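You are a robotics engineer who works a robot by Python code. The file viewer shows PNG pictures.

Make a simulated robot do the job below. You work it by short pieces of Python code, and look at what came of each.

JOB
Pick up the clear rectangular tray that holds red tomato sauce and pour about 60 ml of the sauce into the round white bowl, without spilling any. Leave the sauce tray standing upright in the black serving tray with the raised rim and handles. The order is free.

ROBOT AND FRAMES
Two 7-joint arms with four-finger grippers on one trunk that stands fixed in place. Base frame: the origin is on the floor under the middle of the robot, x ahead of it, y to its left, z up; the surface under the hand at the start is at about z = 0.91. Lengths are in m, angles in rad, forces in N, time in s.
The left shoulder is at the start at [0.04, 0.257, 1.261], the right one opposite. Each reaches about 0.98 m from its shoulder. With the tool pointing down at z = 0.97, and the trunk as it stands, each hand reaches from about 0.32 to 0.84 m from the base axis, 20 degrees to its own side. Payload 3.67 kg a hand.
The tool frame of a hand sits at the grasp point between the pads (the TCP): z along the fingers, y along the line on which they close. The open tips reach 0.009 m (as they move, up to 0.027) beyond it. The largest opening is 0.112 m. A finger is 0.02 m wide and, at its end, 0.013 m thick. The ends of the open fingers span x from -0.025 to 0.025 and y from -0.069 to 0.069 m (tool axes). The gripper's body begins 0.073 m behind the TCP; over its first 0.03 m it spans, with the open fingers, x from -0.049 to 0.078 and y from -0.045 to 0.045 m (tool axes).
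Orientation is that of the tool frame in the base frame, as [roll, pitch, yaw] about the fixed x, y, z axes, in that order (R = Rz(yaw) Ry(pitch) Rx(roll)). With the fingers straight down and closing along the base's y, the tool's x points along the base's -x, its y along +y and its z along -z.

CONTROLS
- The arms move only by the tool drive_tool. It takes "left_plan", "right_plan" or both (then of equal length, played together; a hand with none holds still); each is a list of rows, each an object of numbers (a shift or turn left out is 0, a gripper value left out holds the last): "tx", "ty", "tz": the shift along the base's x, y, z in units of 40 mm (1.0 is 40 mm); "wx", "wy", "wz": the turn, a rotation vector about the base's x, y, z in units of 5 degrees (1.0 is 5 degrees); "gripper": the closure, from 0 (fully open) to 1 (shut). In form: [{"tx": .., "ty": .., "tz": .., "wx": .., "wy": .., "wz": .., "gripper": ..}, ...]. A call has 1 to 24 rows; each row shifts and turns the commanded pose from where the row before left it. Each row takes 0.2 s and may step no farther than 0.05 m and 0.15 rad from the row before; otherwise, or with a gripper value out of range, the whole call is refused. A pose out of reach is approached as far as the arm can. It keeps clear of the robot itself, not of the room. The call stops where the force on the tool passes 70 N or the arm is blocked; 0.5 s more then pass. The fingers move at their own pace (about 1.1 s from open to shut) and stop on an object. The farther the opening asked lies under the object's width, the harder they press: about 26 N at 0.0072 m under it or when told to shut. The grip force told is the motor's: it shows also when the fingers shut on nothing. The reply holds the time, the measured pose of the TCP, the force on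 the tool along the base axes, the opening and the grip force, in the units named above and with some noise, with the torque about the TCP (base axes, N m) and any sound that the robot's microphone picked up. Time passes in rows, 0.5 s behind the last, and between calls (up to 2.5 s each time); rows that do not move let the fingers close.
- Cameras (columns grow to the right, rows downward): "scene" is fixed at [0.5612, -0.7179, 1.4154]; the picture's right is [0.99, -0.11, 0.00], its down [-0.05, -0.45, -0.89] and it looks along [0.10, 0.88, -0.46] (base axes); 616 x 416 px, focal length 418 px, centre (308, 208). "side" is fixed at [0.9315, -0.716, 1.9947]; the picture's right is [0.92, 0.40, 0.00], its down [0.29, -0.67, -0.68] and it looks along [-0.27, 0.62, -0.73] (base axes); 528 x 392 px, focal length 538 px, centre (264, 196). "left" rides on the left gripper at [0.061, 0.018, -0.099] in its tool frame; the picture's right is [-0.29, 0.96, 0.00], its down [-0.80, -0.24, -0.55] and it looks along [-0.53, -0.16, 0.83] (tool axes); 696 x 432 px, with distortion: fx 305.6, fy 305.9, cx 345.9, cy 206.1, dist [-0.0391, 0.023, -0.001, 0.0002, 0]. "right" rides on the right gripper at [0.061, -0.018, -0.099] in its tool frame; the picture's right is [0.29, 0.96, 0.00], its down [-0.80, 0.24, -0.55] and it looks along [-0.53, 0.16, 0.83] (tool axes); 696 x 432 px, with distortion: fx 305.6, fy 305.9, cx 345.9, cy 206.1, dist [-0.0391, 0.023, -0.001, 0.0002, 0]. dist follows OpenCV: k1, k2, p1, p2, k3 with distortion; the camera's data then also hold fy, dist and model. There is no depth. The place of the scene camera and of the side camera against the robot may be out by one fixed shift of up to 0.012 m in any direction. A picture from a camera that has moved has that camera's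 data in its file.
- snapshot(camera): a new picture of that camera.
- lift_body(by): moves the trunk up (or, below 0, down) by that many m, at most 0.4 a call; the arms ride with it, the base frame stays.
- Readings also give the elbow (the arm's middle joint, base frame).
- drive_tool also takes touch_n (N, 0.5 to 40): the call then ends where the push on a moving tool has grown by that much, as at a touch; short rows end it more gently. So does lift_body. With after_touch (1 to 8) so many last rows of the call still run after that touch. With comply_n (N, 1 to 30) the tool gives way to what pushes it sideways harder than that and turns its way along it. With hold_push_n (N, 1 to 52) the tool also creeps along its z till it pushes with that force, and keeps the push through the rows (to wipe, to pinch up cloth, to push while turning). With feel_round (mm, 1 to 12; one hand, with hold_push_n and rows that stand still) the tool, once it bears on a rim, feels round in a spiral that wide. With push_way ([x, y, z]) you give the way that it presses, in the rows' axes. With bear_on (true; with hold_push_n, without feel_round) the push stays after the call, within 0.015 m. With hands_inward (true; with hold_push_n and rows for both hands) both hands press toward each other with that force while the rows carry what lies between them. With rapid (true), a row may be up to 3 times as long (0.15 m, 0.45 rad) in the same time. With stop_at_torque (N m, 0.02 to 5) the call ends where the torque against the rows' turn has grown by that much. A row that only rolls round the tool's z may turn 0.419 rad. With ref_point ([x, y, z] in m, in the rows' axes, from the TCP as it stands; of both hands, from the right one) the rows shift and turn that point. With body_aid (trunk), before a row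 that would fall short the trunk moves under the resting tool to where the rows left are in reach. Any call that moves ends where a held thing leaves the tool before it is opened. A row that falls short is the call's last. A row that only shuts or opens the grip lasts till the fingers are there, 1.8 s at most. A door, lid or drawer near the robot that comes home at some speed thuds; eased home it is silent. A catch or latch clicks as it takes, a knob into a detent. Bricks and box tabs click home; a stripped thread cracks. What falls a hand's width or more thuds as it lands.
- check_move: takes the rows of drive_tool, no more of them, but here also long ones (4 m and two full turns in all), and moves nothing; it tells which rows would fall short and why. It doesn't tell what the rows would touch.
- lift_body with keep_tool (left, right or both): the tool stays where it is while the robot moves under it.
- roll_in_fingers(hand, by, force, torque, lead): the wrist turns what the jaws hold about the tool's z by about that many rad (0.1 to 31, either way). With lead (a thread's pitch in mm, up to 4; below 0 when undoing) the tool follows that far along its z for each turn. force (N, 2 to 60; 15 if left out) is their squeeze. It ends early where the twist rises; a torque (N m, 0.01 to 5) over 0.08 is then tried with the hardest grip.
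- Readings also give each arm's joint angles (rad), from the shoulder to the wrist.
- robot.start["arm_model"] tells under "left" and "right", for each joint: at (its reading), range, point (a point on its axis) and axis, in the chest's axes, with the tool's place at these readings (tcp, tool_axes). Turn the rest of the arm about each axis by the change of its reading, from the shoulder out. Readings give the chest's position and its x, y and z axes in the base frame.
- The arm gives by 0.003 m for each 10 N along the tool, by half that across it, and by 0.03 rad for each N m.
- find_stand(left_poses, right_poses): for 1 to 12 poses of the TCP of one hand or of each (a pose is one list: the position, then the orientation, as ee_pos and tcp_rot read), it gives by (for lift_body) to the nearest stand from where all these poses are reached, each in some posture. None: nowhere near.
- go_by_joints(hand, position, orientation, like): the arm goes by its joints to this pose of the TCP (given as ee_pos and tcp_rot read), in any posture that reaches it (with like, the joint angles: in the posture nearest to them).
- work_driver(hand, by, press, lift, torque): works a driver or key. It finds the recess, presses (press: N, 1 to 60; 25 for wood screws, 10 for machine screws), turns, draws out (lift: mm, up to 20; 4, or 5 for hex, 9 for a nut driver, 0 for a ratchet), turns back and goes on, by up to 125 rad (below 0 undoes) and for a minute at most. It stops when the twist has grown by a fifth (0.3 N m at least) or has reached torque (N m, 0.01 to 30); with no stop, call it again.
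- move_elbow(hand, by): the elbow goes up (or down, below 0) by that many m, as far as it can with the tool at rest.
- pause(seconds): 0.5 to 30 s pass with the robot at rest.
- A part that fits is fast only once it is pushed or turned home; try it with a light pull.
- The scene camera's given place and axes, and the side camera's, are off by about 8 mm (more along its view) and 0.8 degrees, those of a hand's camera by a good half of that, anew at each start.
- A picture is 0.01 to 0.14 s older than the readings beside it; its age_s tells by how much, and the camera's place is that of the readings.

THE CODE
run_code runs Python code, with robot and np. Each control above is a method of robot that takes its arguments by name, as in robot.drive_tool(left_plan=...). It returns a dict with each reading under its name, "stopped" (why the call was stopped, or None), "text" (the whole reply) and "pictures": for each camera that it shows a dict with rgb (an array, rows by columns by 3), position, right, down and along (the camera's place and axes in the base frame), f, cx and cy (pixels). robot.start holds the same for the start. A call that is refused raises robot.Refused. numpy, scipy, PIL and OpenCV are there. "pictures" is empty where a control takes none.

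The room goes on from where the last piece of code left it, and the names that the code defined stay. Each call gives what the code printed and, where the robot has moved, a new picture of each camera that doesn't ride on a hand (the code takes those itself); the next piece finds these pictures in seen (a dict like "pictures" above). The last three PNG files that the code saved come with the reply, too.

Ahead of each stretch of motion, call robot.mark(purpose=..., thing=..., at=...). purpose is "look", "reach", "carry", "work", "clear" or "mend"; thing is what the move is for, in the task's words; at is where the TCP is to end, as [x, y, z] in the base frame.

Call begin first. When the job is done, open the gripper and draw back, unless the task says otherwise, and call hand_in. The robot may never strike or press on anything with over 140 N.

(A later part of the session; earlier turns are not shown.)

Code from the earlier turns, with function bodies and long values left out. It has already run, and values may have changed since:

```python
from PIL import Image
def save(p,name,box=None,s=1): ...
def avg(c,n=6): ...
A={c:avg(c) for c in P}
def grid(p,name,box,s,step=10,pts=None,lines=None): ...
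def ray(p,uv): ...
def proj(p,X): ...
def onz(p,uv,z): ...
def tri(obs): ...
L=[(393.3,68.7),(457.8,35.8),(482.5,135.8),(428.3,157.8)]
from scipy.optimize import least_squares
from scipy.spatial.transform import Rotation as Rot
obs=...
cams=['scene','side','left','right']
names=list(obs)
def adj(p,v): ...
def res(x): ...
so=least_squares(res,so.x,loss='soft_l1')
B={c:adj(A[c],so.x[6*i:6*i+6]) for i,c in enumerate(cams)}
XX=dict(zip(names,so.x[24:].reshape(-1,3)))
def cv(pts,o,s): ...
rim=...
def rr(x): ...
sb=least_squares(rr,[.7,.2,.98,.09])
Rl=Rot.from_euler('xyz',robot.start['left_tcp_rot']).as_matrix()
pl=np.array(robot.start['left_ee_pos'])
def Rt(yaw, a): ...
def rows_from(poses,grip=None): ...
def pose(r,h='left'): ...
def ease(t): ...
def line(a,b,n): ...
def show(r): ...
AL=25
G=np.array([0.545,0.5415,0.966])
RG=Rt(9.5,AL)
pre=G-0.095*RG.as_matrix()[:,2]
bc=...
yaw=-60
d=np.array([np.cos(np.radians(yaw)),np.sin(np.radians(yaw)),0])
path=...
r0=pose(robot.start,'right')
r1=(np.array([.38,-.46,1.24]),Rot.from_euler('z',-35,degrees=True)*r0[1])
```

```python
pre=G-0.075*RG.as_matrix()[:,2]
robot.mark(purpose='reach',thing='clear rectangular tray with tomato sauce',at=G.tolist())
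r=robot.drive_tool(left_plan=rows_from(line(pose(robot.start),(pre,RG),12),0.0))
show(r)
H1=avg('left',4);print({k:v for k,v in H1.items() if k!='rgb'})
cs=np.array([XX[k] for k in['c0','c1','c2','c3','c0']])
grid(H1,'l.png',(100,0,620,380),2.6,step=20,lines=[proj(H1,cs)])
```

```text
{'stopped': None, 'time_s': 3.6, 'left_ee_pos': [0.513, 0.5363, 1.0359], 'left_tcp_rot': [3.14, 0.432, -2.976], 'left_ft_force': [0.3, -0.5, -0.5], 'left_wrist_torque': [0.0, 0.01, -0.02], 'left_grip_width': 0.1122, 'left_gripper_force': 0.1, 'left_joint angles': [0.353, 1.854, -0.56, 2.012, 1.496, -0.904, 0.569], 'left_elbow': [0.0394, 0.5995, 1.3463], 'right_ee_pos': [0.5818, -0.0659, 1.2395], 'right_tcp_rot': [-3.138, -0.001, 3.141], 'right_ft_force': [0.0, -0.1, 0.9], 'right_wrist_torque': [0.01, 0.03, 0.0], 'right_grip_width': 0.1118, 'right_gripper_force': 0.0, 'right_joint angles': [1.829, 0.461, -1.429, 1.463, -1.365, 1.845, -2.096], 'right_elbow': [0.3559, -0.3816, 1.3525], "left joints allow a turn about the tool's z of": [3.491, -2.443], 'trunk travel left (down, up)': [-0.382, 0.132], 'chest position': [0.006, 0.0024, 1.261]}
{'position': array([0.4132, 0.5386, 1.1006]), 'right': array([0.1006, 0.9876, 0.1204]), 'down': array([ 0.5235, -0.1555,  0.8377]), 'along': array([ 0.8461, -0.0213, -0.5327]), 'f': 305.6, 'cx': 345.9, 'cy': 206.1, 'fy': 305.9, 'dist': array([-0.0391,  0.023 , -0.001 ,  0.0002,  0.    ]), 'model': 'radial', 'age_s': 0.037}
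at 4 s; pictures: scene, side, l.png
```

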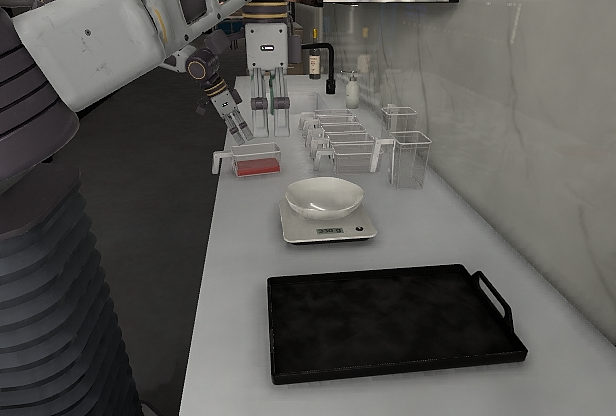

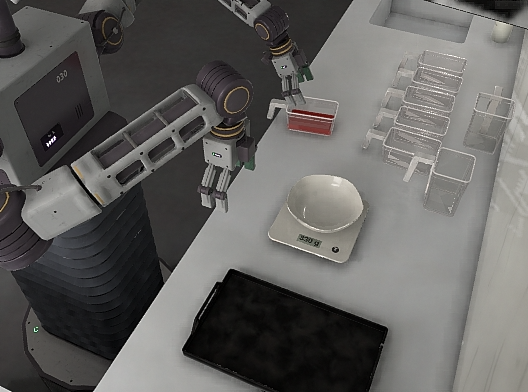

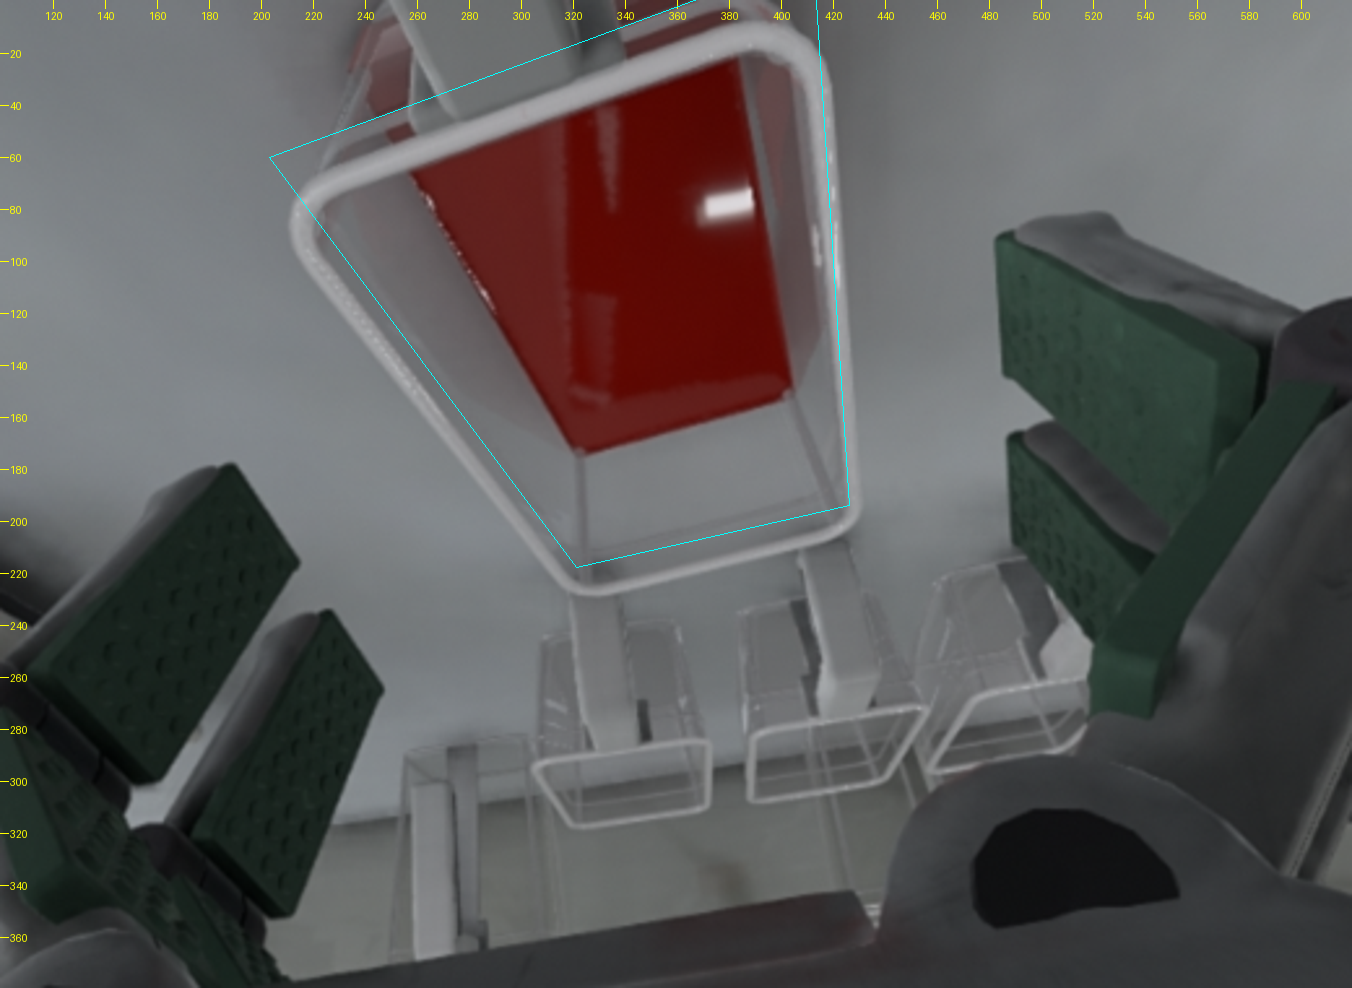

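```python
L2=cv([(258,198),(826,-4),(863,535),(566,604)],(100,0),2.6)
Q=[]
for a,b in zip(L,L2):
    X,e=tri([(A['left'],a),(H1,b)]);print(X,e);Q.append(X)
Q=np.array(Q);print(Q.mean(0))
Z=np.array([onz(H1,b,Q[:,2].mean()) for b in L2]);print(Z,Z.mean(0))
v=(Z[2]+Z[3]-Z[0]-Z[1])/2;print(np.degrees(np.arctan2(v[1],v[0])),np.linalg.norm(v),np.linalg.norm(Z[1]-Z[0]),np.linalg.norm(Z[2]-Z[3]))
s2=cv([(578,456),(796,397)],(100,0),2.6)
print(tri([(A['left'],(424,142.3)),(H1,s2[0])]),tri([(A['left'],(467,122.3)),(H1,s2[1])]))
grid(avg('scene',4),'s.png',(170,40,300,190),7)
```

```text
[0.4843 0.4848 0.9825] [array([-0.2, -0.1]), array([0.7, 0.6])]
[0.4701 0.5731 0.9796] [array([ 0.9, -0.3]), array([-3.1,  0.2])]
[0.6119 0.5949 0.9862] [array([ 1.5, -0.4]), array([-2.8,  0. ])]
[0.6232 0.509  0.988 ] [array([-0.5, -0.1]), array([1. , 0.2])]
[0.5474 0.5405 0.9841]
[[0.4831 0.4853 0.9841]
 [0.4681 0.573  0.9841]
 [0.6162 0.5982 0.9841]
 [0.6299 0.5073 0.9841]] [0.5493 0.5409 0.9841]
9.090230112258327 0.14930880459858797 0.08894640586895805 0.09191745846925348
(array([0.6223, 0.5157, 0.933 ]), [array([0.4, 0.1]), array([-0.8, -0.2])]) (array([0.6061, 0.5875, 0.9365]), [array([ 0.6, -0.1]), array([-1.1, -0. ])])
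at 4 s; pictures: s.png
```

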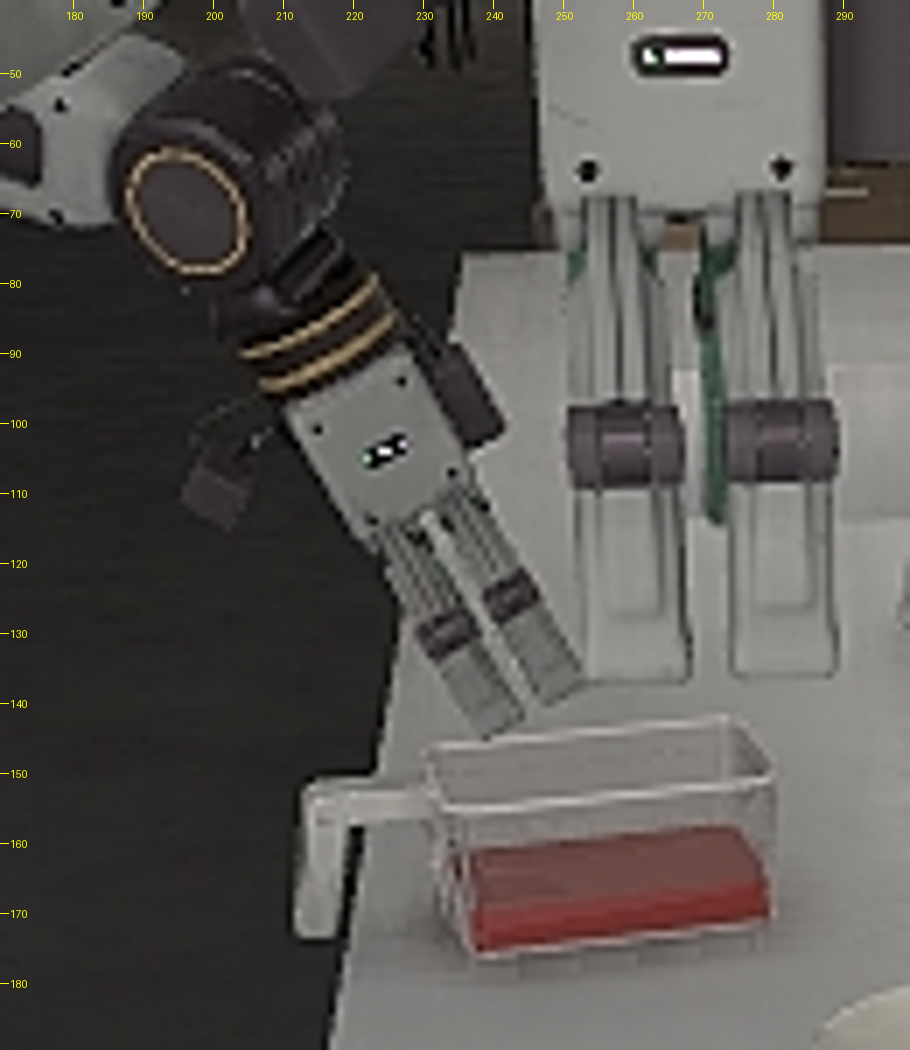

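```python
G=np.array([0.545,0.5403,0.969]);RG2=Rt(9.2,AL)
robot.mark(purpose='reach',thing='clear rectangular tray with tomato sauce',at=G.tolist())
rows=rows_from(line((pre,RG),(G,RG2),7),0.0)+[{'gripper':g} for g in(0.0,0.1,0.18,0.26,0.34,0.34,0.34)]
r=robot.drive_tool(left_plan=rows);show(r)
H2=avg('left',4);grid(H2,'l.png',(0,0,696,432),1.8,step=40)
grid(avg('scene',4),'s.png',(170,60,300,190),7)
grid(avg('side',4),'r.png',(240,30,360,150),7)
```

```text
{'stopped': None, 'time_s': 7.5, 'left_ee_pos': [0.5445, 0.5406, 0.9707], 'left_tcp_rot': [3.138, 0.44, -2.982], 'left_ft_force': [-0.9, 0.4, 1.9], 'left_mean force': [0.15, -0.02, 0.1], 'left_wrist_torque': [0.19, 0.15, 0.12], 'left_grip_width': 0.0874, 'left_gripper_force': 25.3, 'left_joint angles': [0.269, 1.625, -0.508, 1.894, 1.299, -0.942, 0.571], 'left_elbow': [0.0675, 0.6089, 1.2741], 'right_ee_pos': [0.582, -0.0659, 1.2394], 'right_tcp_rot': [-3.138, -0.001, 3.141], 'right_ft_force': [0.2, -0.2, 0.0], 'right_mean force': [-0.06, -0.05, 0.16], 'right_wrist_torque': [0.0, -0.04, 0.0], 'right_grip_width': 0.1118, 'right_gripper_force': 0.1, 'right_joint angles': [1.829, 0.461, -1.429, 1.463, -1.363, 1.845, -2.096], 'right_elbow': [0.3559, -0.3816, 1.3525], "left joints allow a turn about the tool's z of": [3.491, -2.443], 'trunk travel left (down, up)': [-0.382, 0.132], 'chest position': [0.0062, 0.0024, 1.261]}
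at 8 s; pictures: scene, side, l.png, s.png, r.png
```

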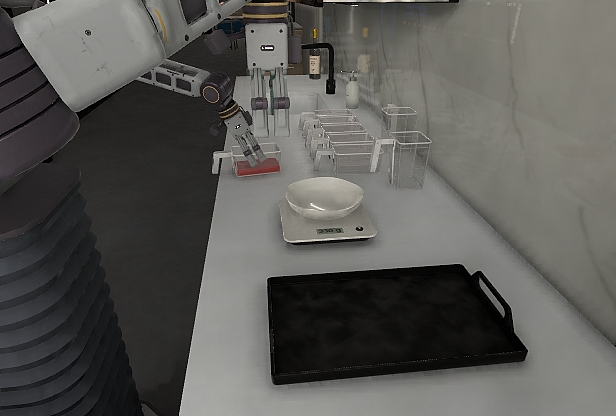

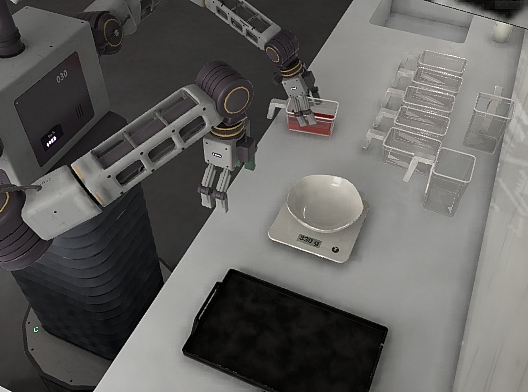

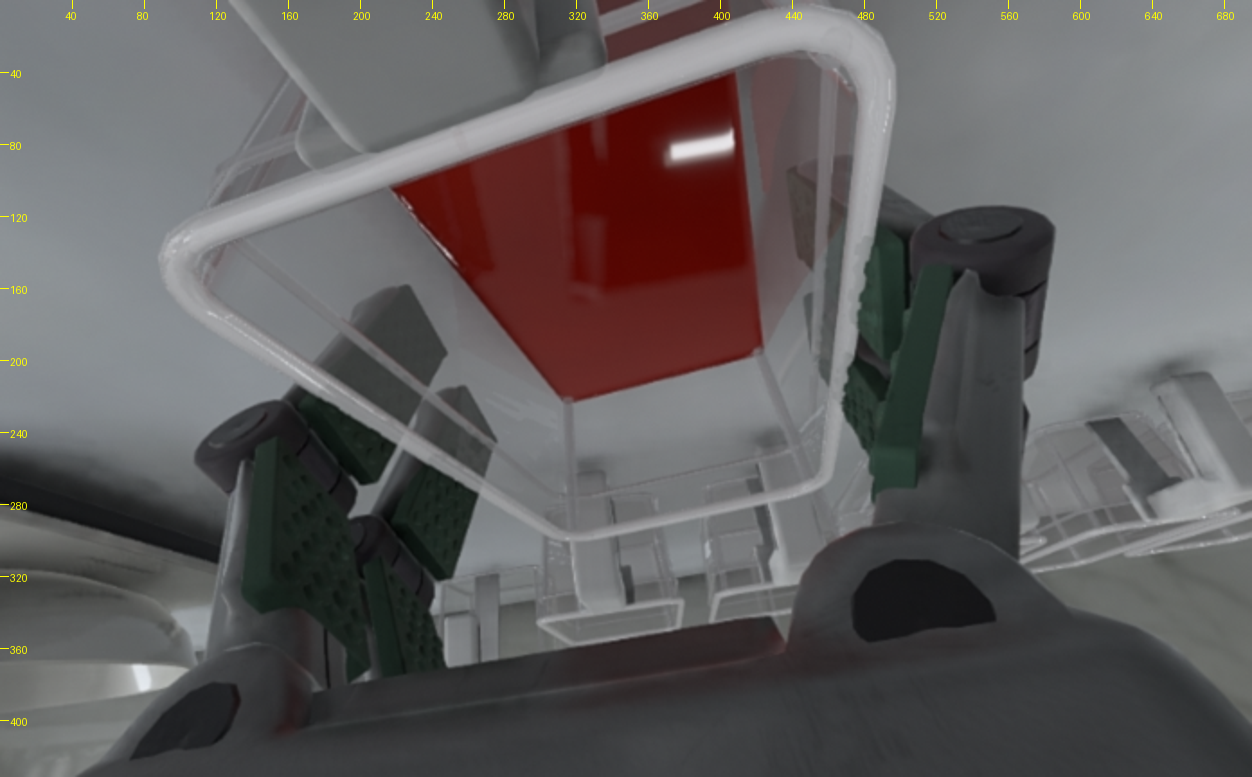

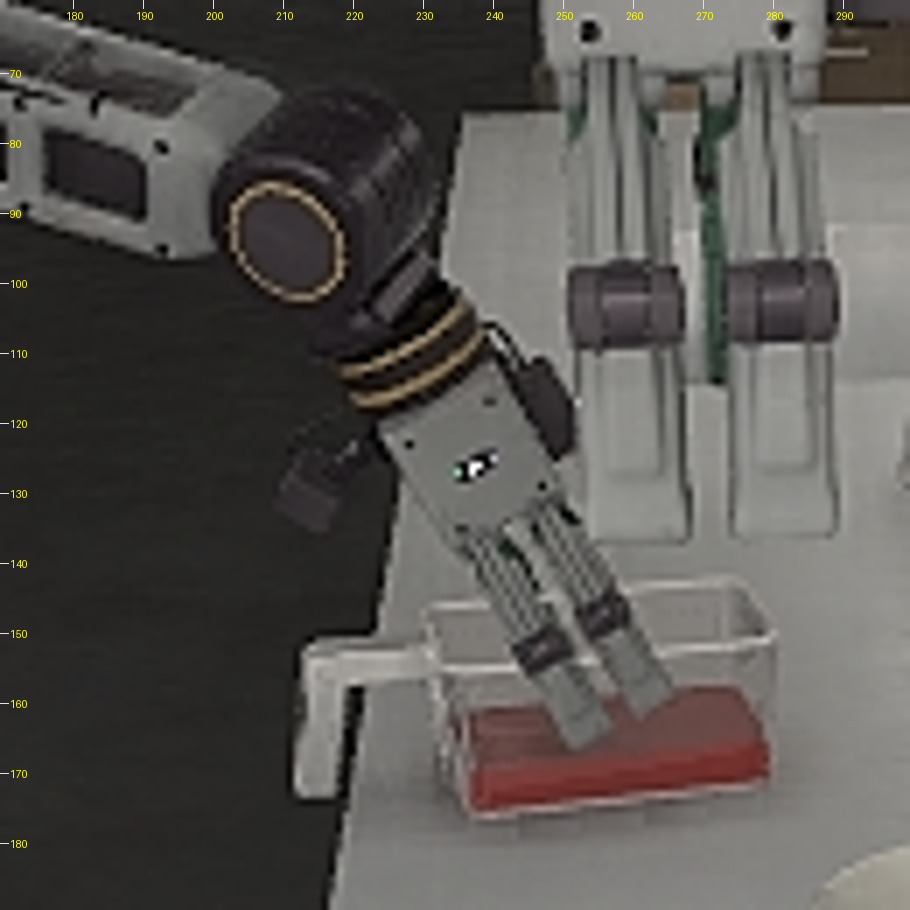

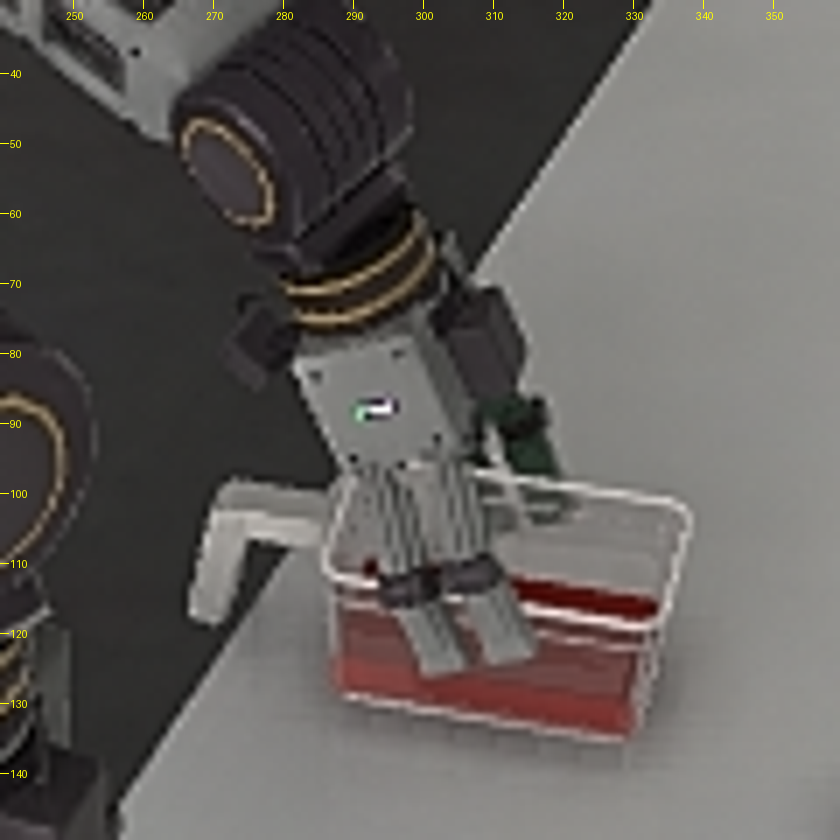

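```python
gp=pose(r)
up=G+[0.005,-0.015,0.105]
robot.mark(purpose='carry',thing='clear rectangular tray with tomato sauce',at=up.tolist())
r=robot.drive_tool(left_plan=rows_from([(G+(up-G)*[s*s,s*s,s],RG2) for s in ease(np.linspace(0,1,9))],0.36));show(r)
H3=avg('left',4);grid(H3,'l.png',(0,0,696,432),1.8,step=40)
```

```text
{'stopped': None, 'time_s': 9.5, 'left_ee_pos': [0.5482, 0.5252, 1.0757], 'left_tcp_rot': [3.14, 0.436, -2.98], 'left_ft_force': [0.9, 0.7, -3.7], 'left_wrist_torque': [0.05, 0.0, -0.02], 'left_grip_width': 0.0874, 'left_gripper_force': 25.0, 'left_joint angles': [0.375, 1.649, -0.372, 1.936, 1.414, -1.166, 0.545], 'left_elbow': [0.0612, 0.6116, 1.2866], 'right_ee_pos': [0.582, -0.0657, 1.2394], 'right_tcp_rot': [-3.138, -0.001, 3.141], 'right_ft_force': [0.4, 0.3, -0.2], 'right_wrist_torque': [-0.02, 0.0, 0.02], 'right_grip_width': 0.1118, 'right_gripper_force': 0.1, 'right_joint angles': [1.829, 0.461, -1.429, 1.463, -1.363, 1.845, -2.094], 'right_elbow': [0.3559, -0.3816, 1.3525], "left joints allow a turn about the tool's z of": [3.491, -2.443], 'trunk travel left (down, up)': [-0.382, 0.132], 'chest position': [0.0065, 0.0027, 1.261]}
at 10 s; pictures: scene, side, l.png
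```

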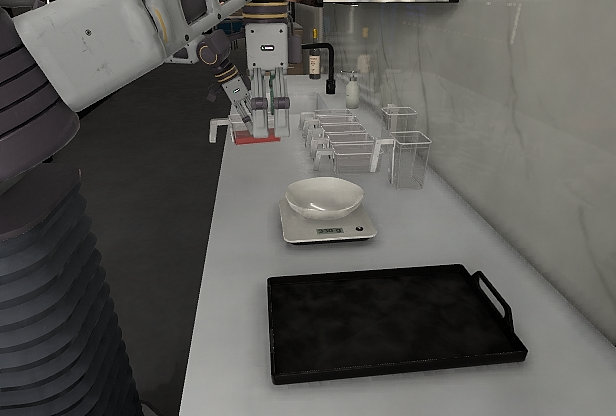

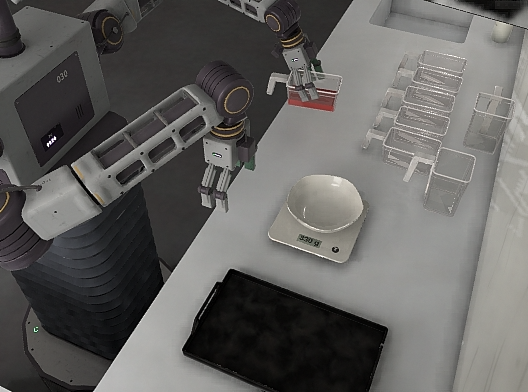

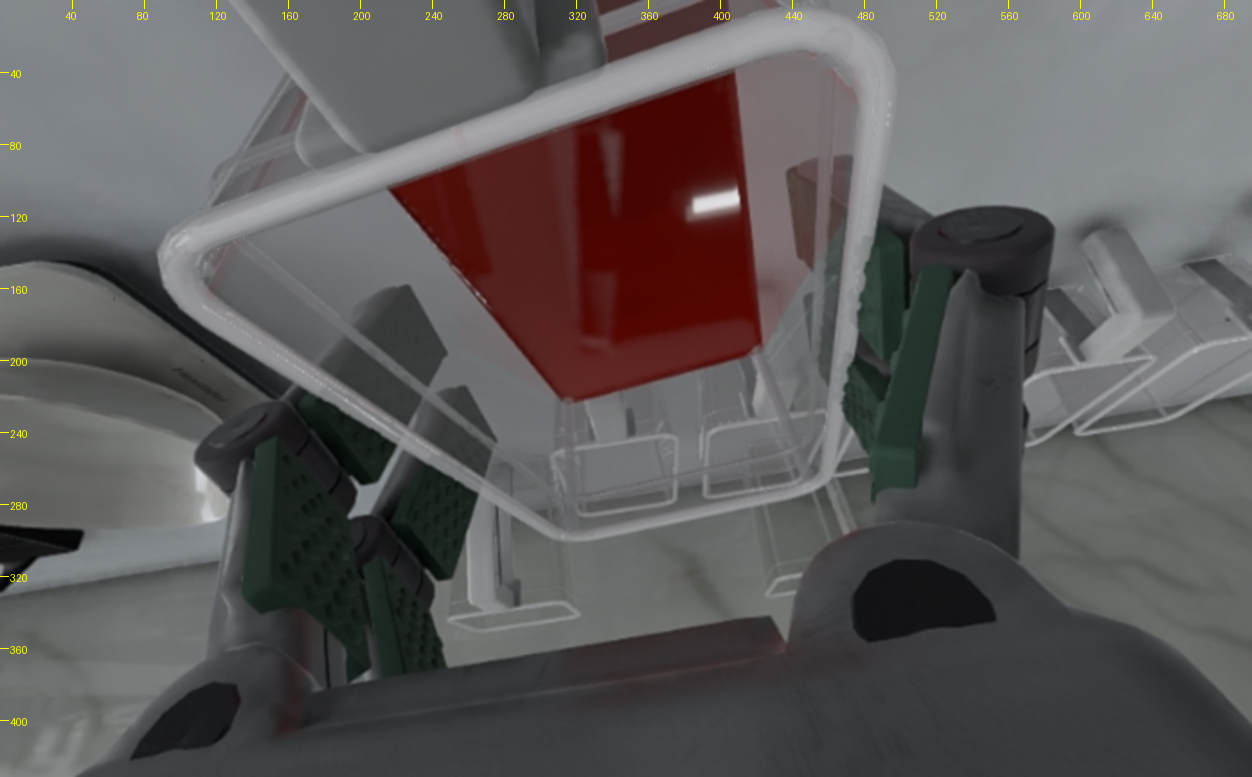

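```python
lipT=gp[1].inv().apply(np.array([0.6225,0.5528,0.982])-gp[0]);print(lipT)
YAW=-60;d=np.array([np.cos(np.radians(YAW)),np.sin(np.radians(YAW)),0])
def at_lip(lip,yaw,tilt):
    R=Rt(yaw,AL-tilt);return (np.array(lip)-R.apply(lipT),R)
cur=pose(r);l0=cur[0]+cur[1].apply(lipT);l1=bc-0.010*d+[0,0,1.09]
path=[]
for i in range(25):
    s=ease(i/17);t=ease((i-12)/12)
    path.append(at_lip(l0+(l1-l0)*s-[0,0,0.032*t*t],9.2+(YAW-9.2)*s,30*t))
rows=rows_from(path,0.36)
ck=robot.check_move(left_plan=rows)['text'];print(ck)
def look(tag=''):
    global HH,SC,SD,RR
    HH=avg('left',2);SC=avg('scene',4);SD=avg('side',4);RR=avg('right',3)
    I=lambda p:Image.fromarray(p['rgb'].clip(0,255).astype(np.uint8))
    im=Image.new('RGB',(1400,1000))
    im.paste(I(HH),(0,0))
    im.paste(I(RR).crop((370,90,696,306)).resize((652,432),Image.BICUBIC),(700,0))
    im.paste(I(SC).crop((255,105,390,247)).resize((540,568),Image.BICUBIC),(0,432))
    im.paste(I(SD).crop((250,122,385,264)).resize((540,568),Image.BICUBIC),(540,432))
    im.paste(I(RR).crop((389,153,449,213)).resize((320,320),Image.BICUBIC).rotate(113,Image.BICUBIC),(1080,432))
    im.paste(I(SD).crop((293,229,325,253)).resize((320,240),Image.BICUBIC),(1080,755))
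    im.save('v.png')
if 'short' not in ck:
    robot.mark(purpose='carry',thing='sauce tray to the round white bowl',at=path[-1][0].tolist())
    r=robot.drive_tool(left_plan=rows);show(r);look()
    cur=pose(r);print('lip',cur[0]+cur[1].apply(lipT))
```

```text
[-0.0762 -0.0004  0.0234]
every row is in reach
{'stopped': None, 'time_s': 14.7, 'left_ee_pos': [0.6713, 0.2638, 1.0882], 'left_tcp_rot': [3.141, -0.081, 2.096], 'left_ft_force': [0.4, 0.7, -3.4], 'left_wrist_torque': [0.0, -0.04, -0.04], 'left_grip_width': 0.0874, 'left_gripper_force': 25.6, 'left_joint angles': [1.342, 0.627, -1.077, 1.318, 1.248, -1.932, -0.454], 'left_elbow': [0.3397, 0.4388, 1.2095], 'right_ee_pos': [0.582, -0.0661, 1.2394], 'right_tcp_rot': [-3.138, -0.001, 3.141], 'right_ft_force': [0.6, 0.4, 0.0], 'right_wrist_torque': [0.02, 0.01, -0.02], 'right_grip_width': 0.1118, 'right_gripper_force': 0.1, 'right_joint angles': [1.831, 0.461, -1.428, 1.468, -1.363, 1.845, -2.089], 'right_elbow': [0.3559, -0.3816, 1.3525], "left joints allow a turn about the tool's z of": [2.443, -3.491], 'trunk travel left (down, up)': [-0.382, 0.132], 'chest position': [0.0087, 0.0019, 1.2605]}
lip [0.7081 0.1995 1.0587]
at 16 s; pictures: scene, side, v.png
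```

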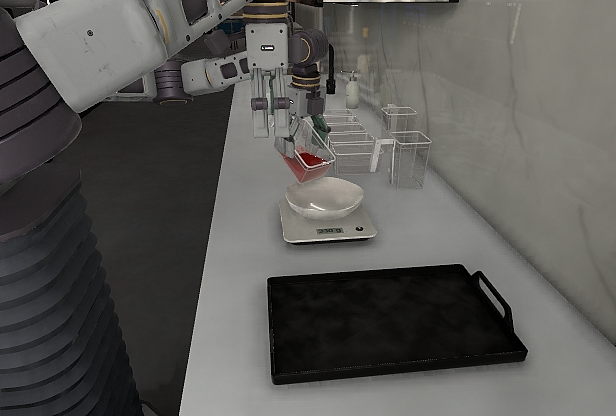

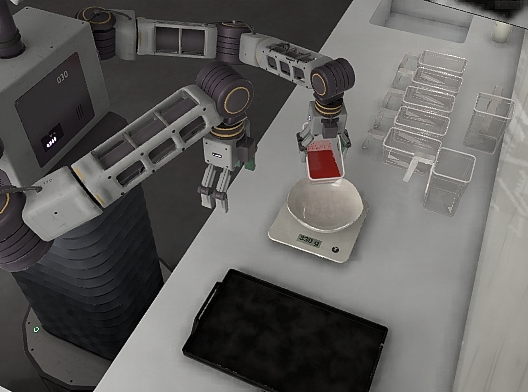

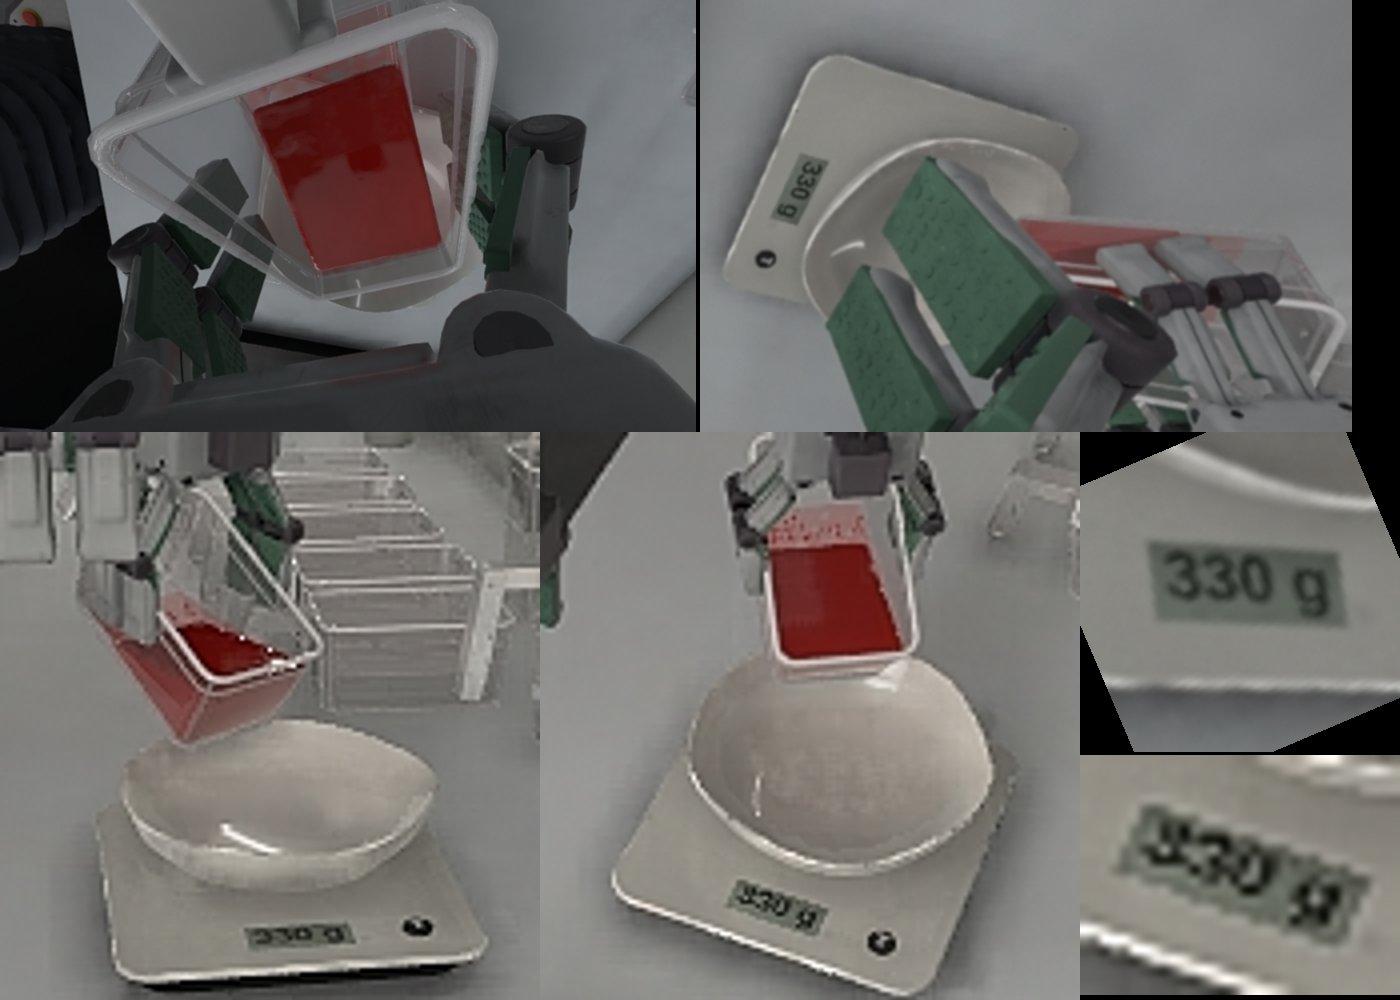

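```python
LIP=l1-[0,0,0.032]
def lipz(t): return LIP-[0,0,0.0004*(t-30)]
def tilt_rows(ts): return rows_from([at_lip(lipz(t),YAW,t) for t in ts],0.36)
for T in(45,55,65): print(T,robot.check_move(left_plan=tilt_rows(np.linspace(30,T,21)))['text'])
sc=lambda x,y:(x/4+255-.5,(y-432)/4+105-.5);sd=lambda x,y:((x-540)/4+250-.5,(y-432)/4+122-.5)
print(tri([(B['scene'],sc(207,684)),(B['side'],sd(776,663))]),tri([(B['scene'],sc(326,652)),(B['side'],sd(918,653))]))
print('bottom',onz(B['scene'],sc(185,743),0.993))
# sauce level on the front wall, seen from the hand
for uv in[(314,272),(440,247),(318,298),(459,272)]:
    o,dd=ray(H2,uv);n=np.array([np.cos(.16),np.sin(.16),0]);print(o+dd*((np.array([0.618,0.552,0])-o)@n)/(dd@n))
for uv in[(253,108),(400,65)]: print(onz(H2,uv,0.913))
```

```text
45 every row is in reach
55 every row is in reach
65 every row is in reach
(array([0.6685, 0.173 , 1.052 ]), [array([0., 0.]), array([-0.,  0.])]) (array([0.7453, 0.217 , 1.0515]), [array([-0.1, -0. ]), array([0.1, 0.1])])
bottom [0.6604 0.2238 0.993 ]
[0.6243 0.5131 0.9677]
[0.612  0.5891 0.9694]
[0.6241 0.5144 0.9841]
[0.6111 0.5948 0.9858]
[0.5405 0.5033 0.913 ]
[0.5309 0.5744 0.913 ]
at 16 s; pictures: scene, side
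```

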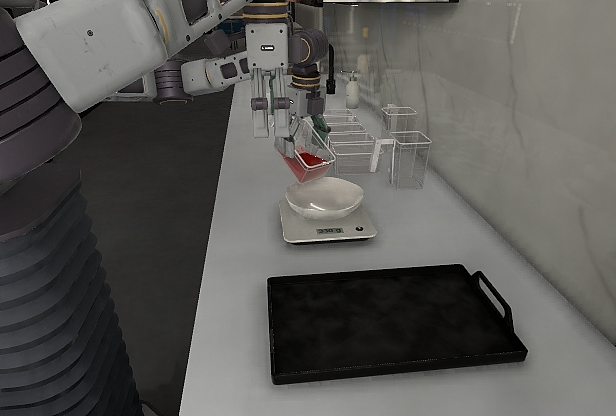

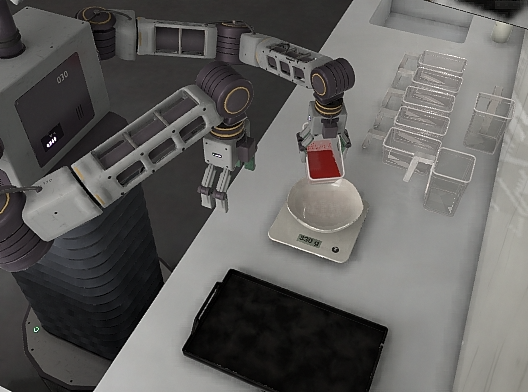

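```python
TL=30
def tilt_to(T,n,hold=0):
    global TL,r
    robot.mark(purpose='work',thing='pour tomato sauce into the round white bowl',at=at_lip(lipz(T),YAW,T)[0].tolist())
    r=robot.drive_tool(left_plan=tilt_rows(TL+(T-TL)*ease(np.linspace(0,1,n+1)))+[{'gripper':0.36}]*hold);TL=T
    cur=pose(r);print(r['stopped'],r['time_s'],'lip',cur[0]+cur[1].apply(lipT),'tilt',AL-np.degrees(r['left_tcp_rot'][1]),r['left_tcp_rot'],r['left_joint angles'],r['left_elbow'],r['left_ft_force'],r['left_grip_width'])
    look()
tilt_to(46,14)
```

```text
None 18.8 lip [0.7073 0.1978 1.053 ] tilt 45.68377640422272 [3.139, -0.361, 2.101] [1.717, 0.482, -1.689, 1.108, 1.546, -1.908, -0.452] [0.3642, 0.3892, 1.3044] [-0.7, 0.3, -2.0] 0.0874
at 23 s; pictures: scene, side, v.png
```

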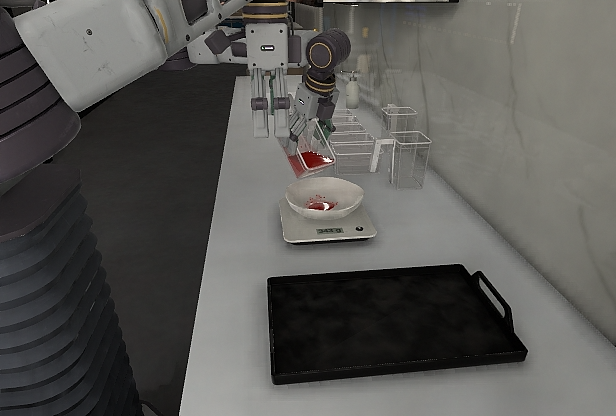

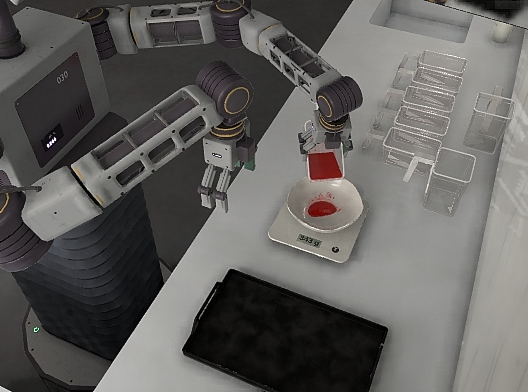

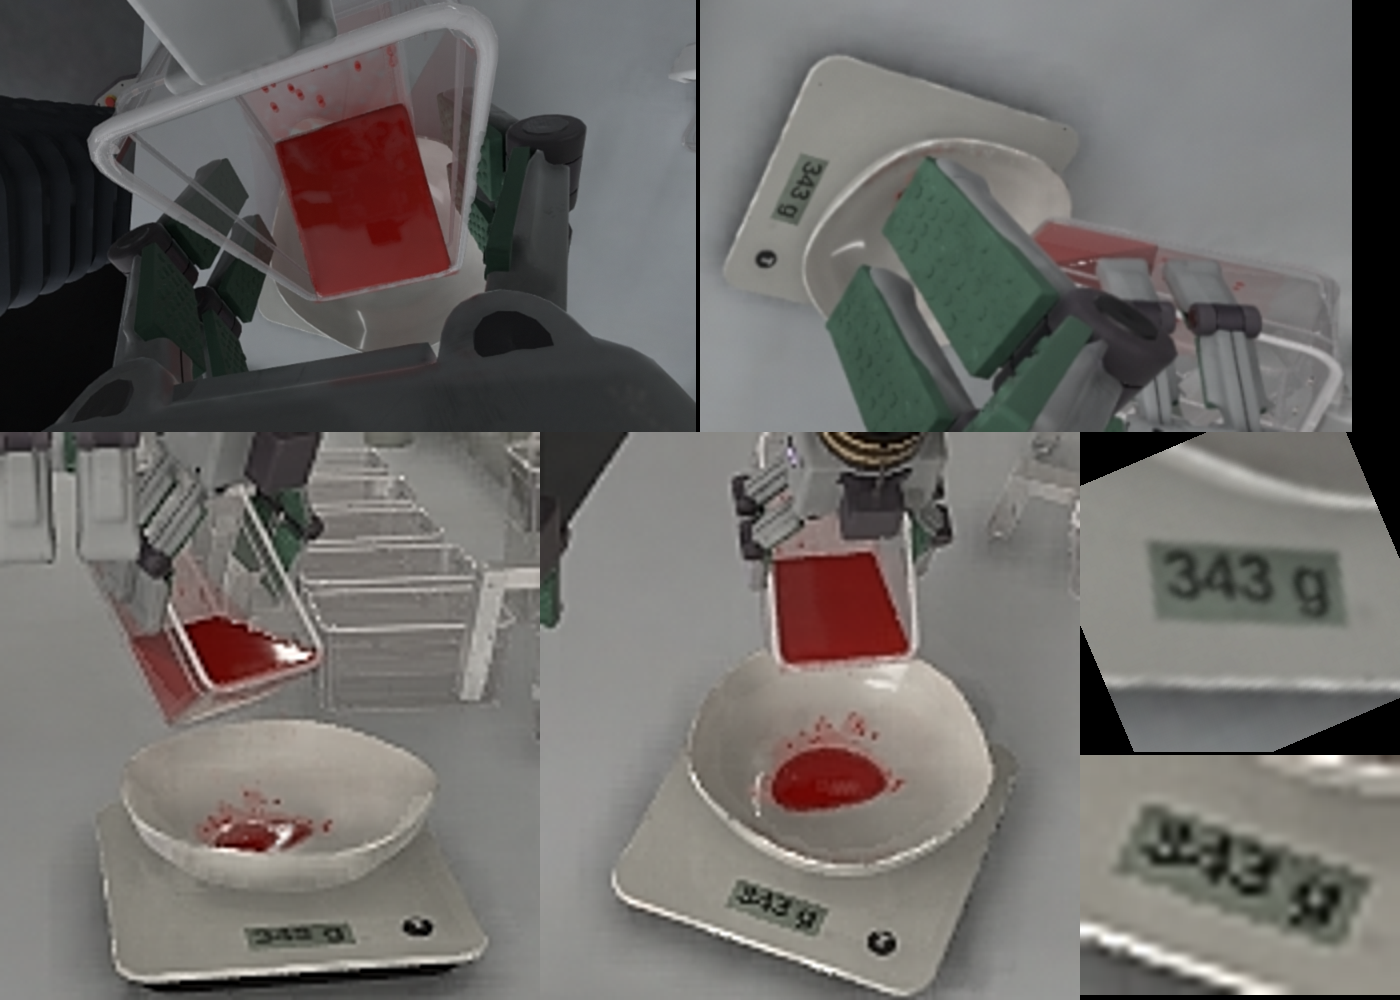

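```python
tilt_to(52,10)
```

```text
None 26.1 lip [0.707  0.199  1.0488] tilt 51.5852416940702 [-3.139, -0.464, 2.092] [1.78, 0.382, -1.848, 1.005, 1.627, -1.923, -0.49] [0.3717, 0.3583, 1.3245] [0.2, 0.7, -2.2] 0.0874
at 32 s; pictures: scene, side, v.png
```

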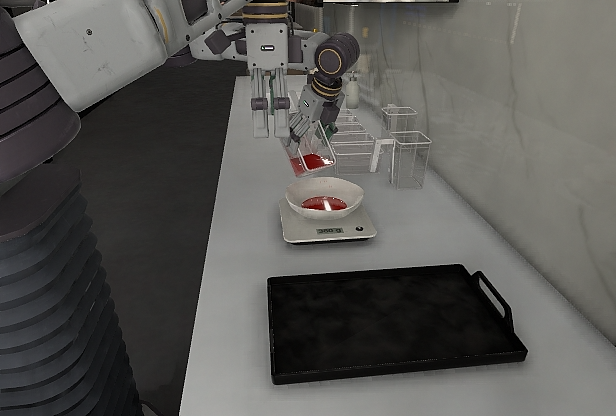

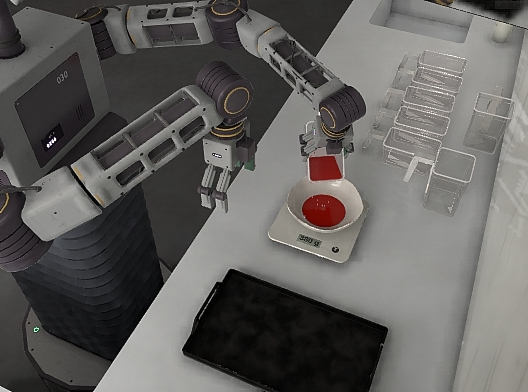

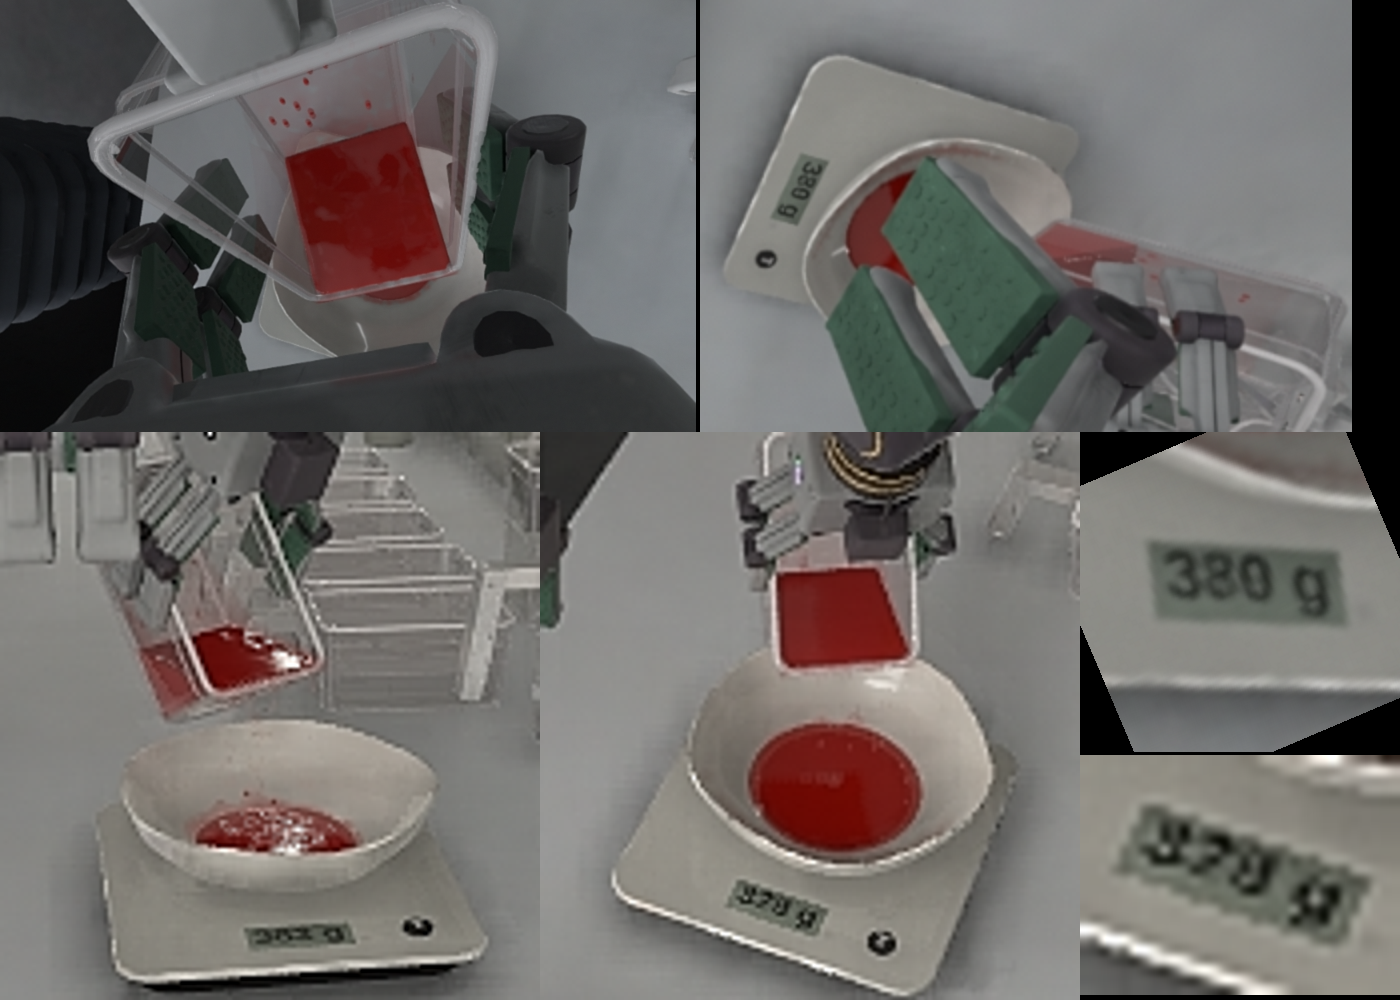

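```python
tilt_to(54.1,5)
```

```text
None 33.6 lip [0.7078 0.2001 1.047 ] tilt 53.93436865410658 [3.136, -0.505, 2.099] [1.778, 0.353, -1.861, 0.979, 1.613, -1.946, -0.494] [0.3751, 0.3471, 1.3226] [-0.1, -0.4, -2.2] 0.0874
at 39 s; pictures: scene, side, v.png
```

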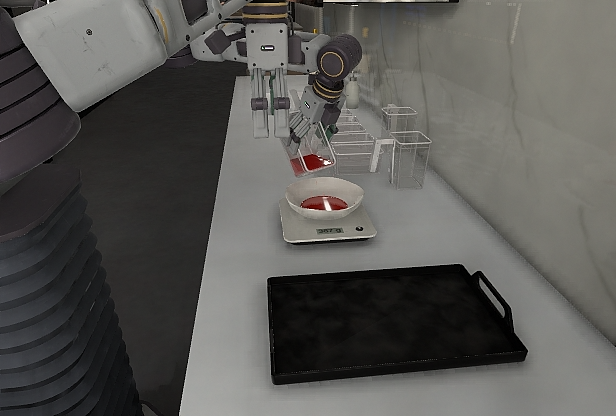

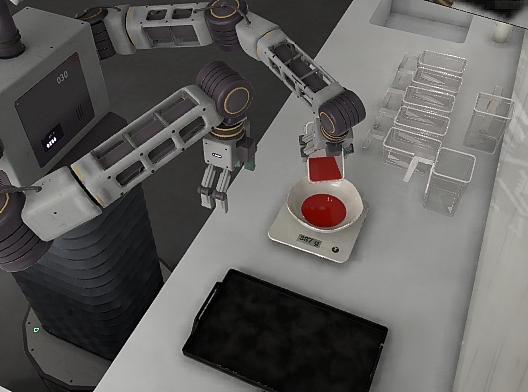

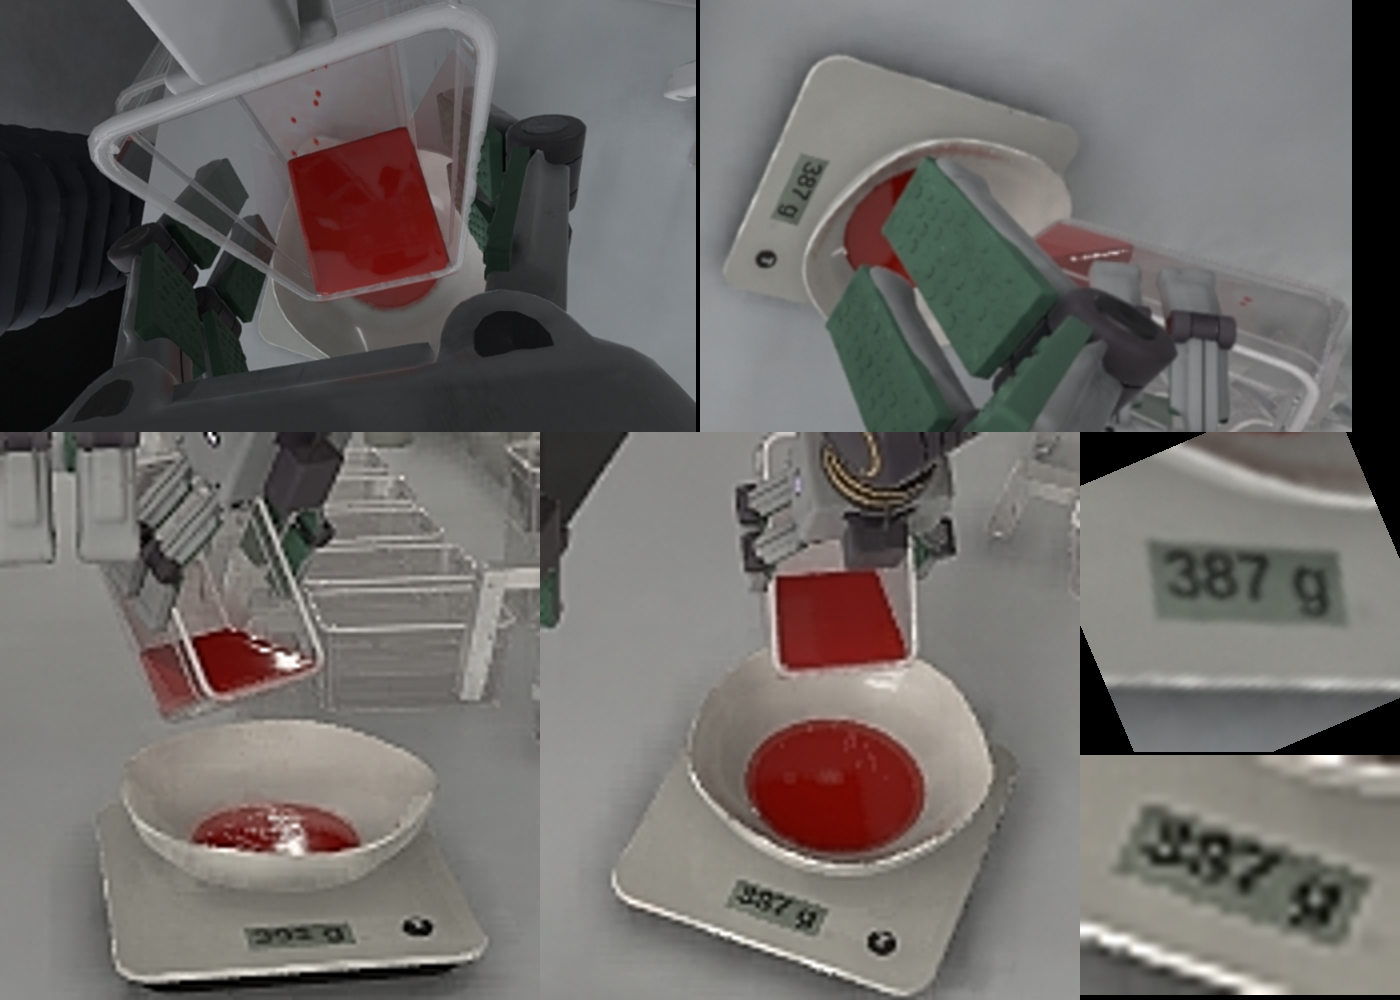

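```python
tilt_to(55.2,4)
```

```text
None 39.6 lip [0.707  0.1988 1.048 ] tilt 54.679213787776646 [3.139, -0.518, 2.095] [1.778, 0.34, -1.864, 0.962, 1.611, -1.96, -0.504] [0.375, 0.3475, 1.3212] [0.0, 0.0, -2.6] 0.0874
at 43 s; pictures: scene, side, v.png
```

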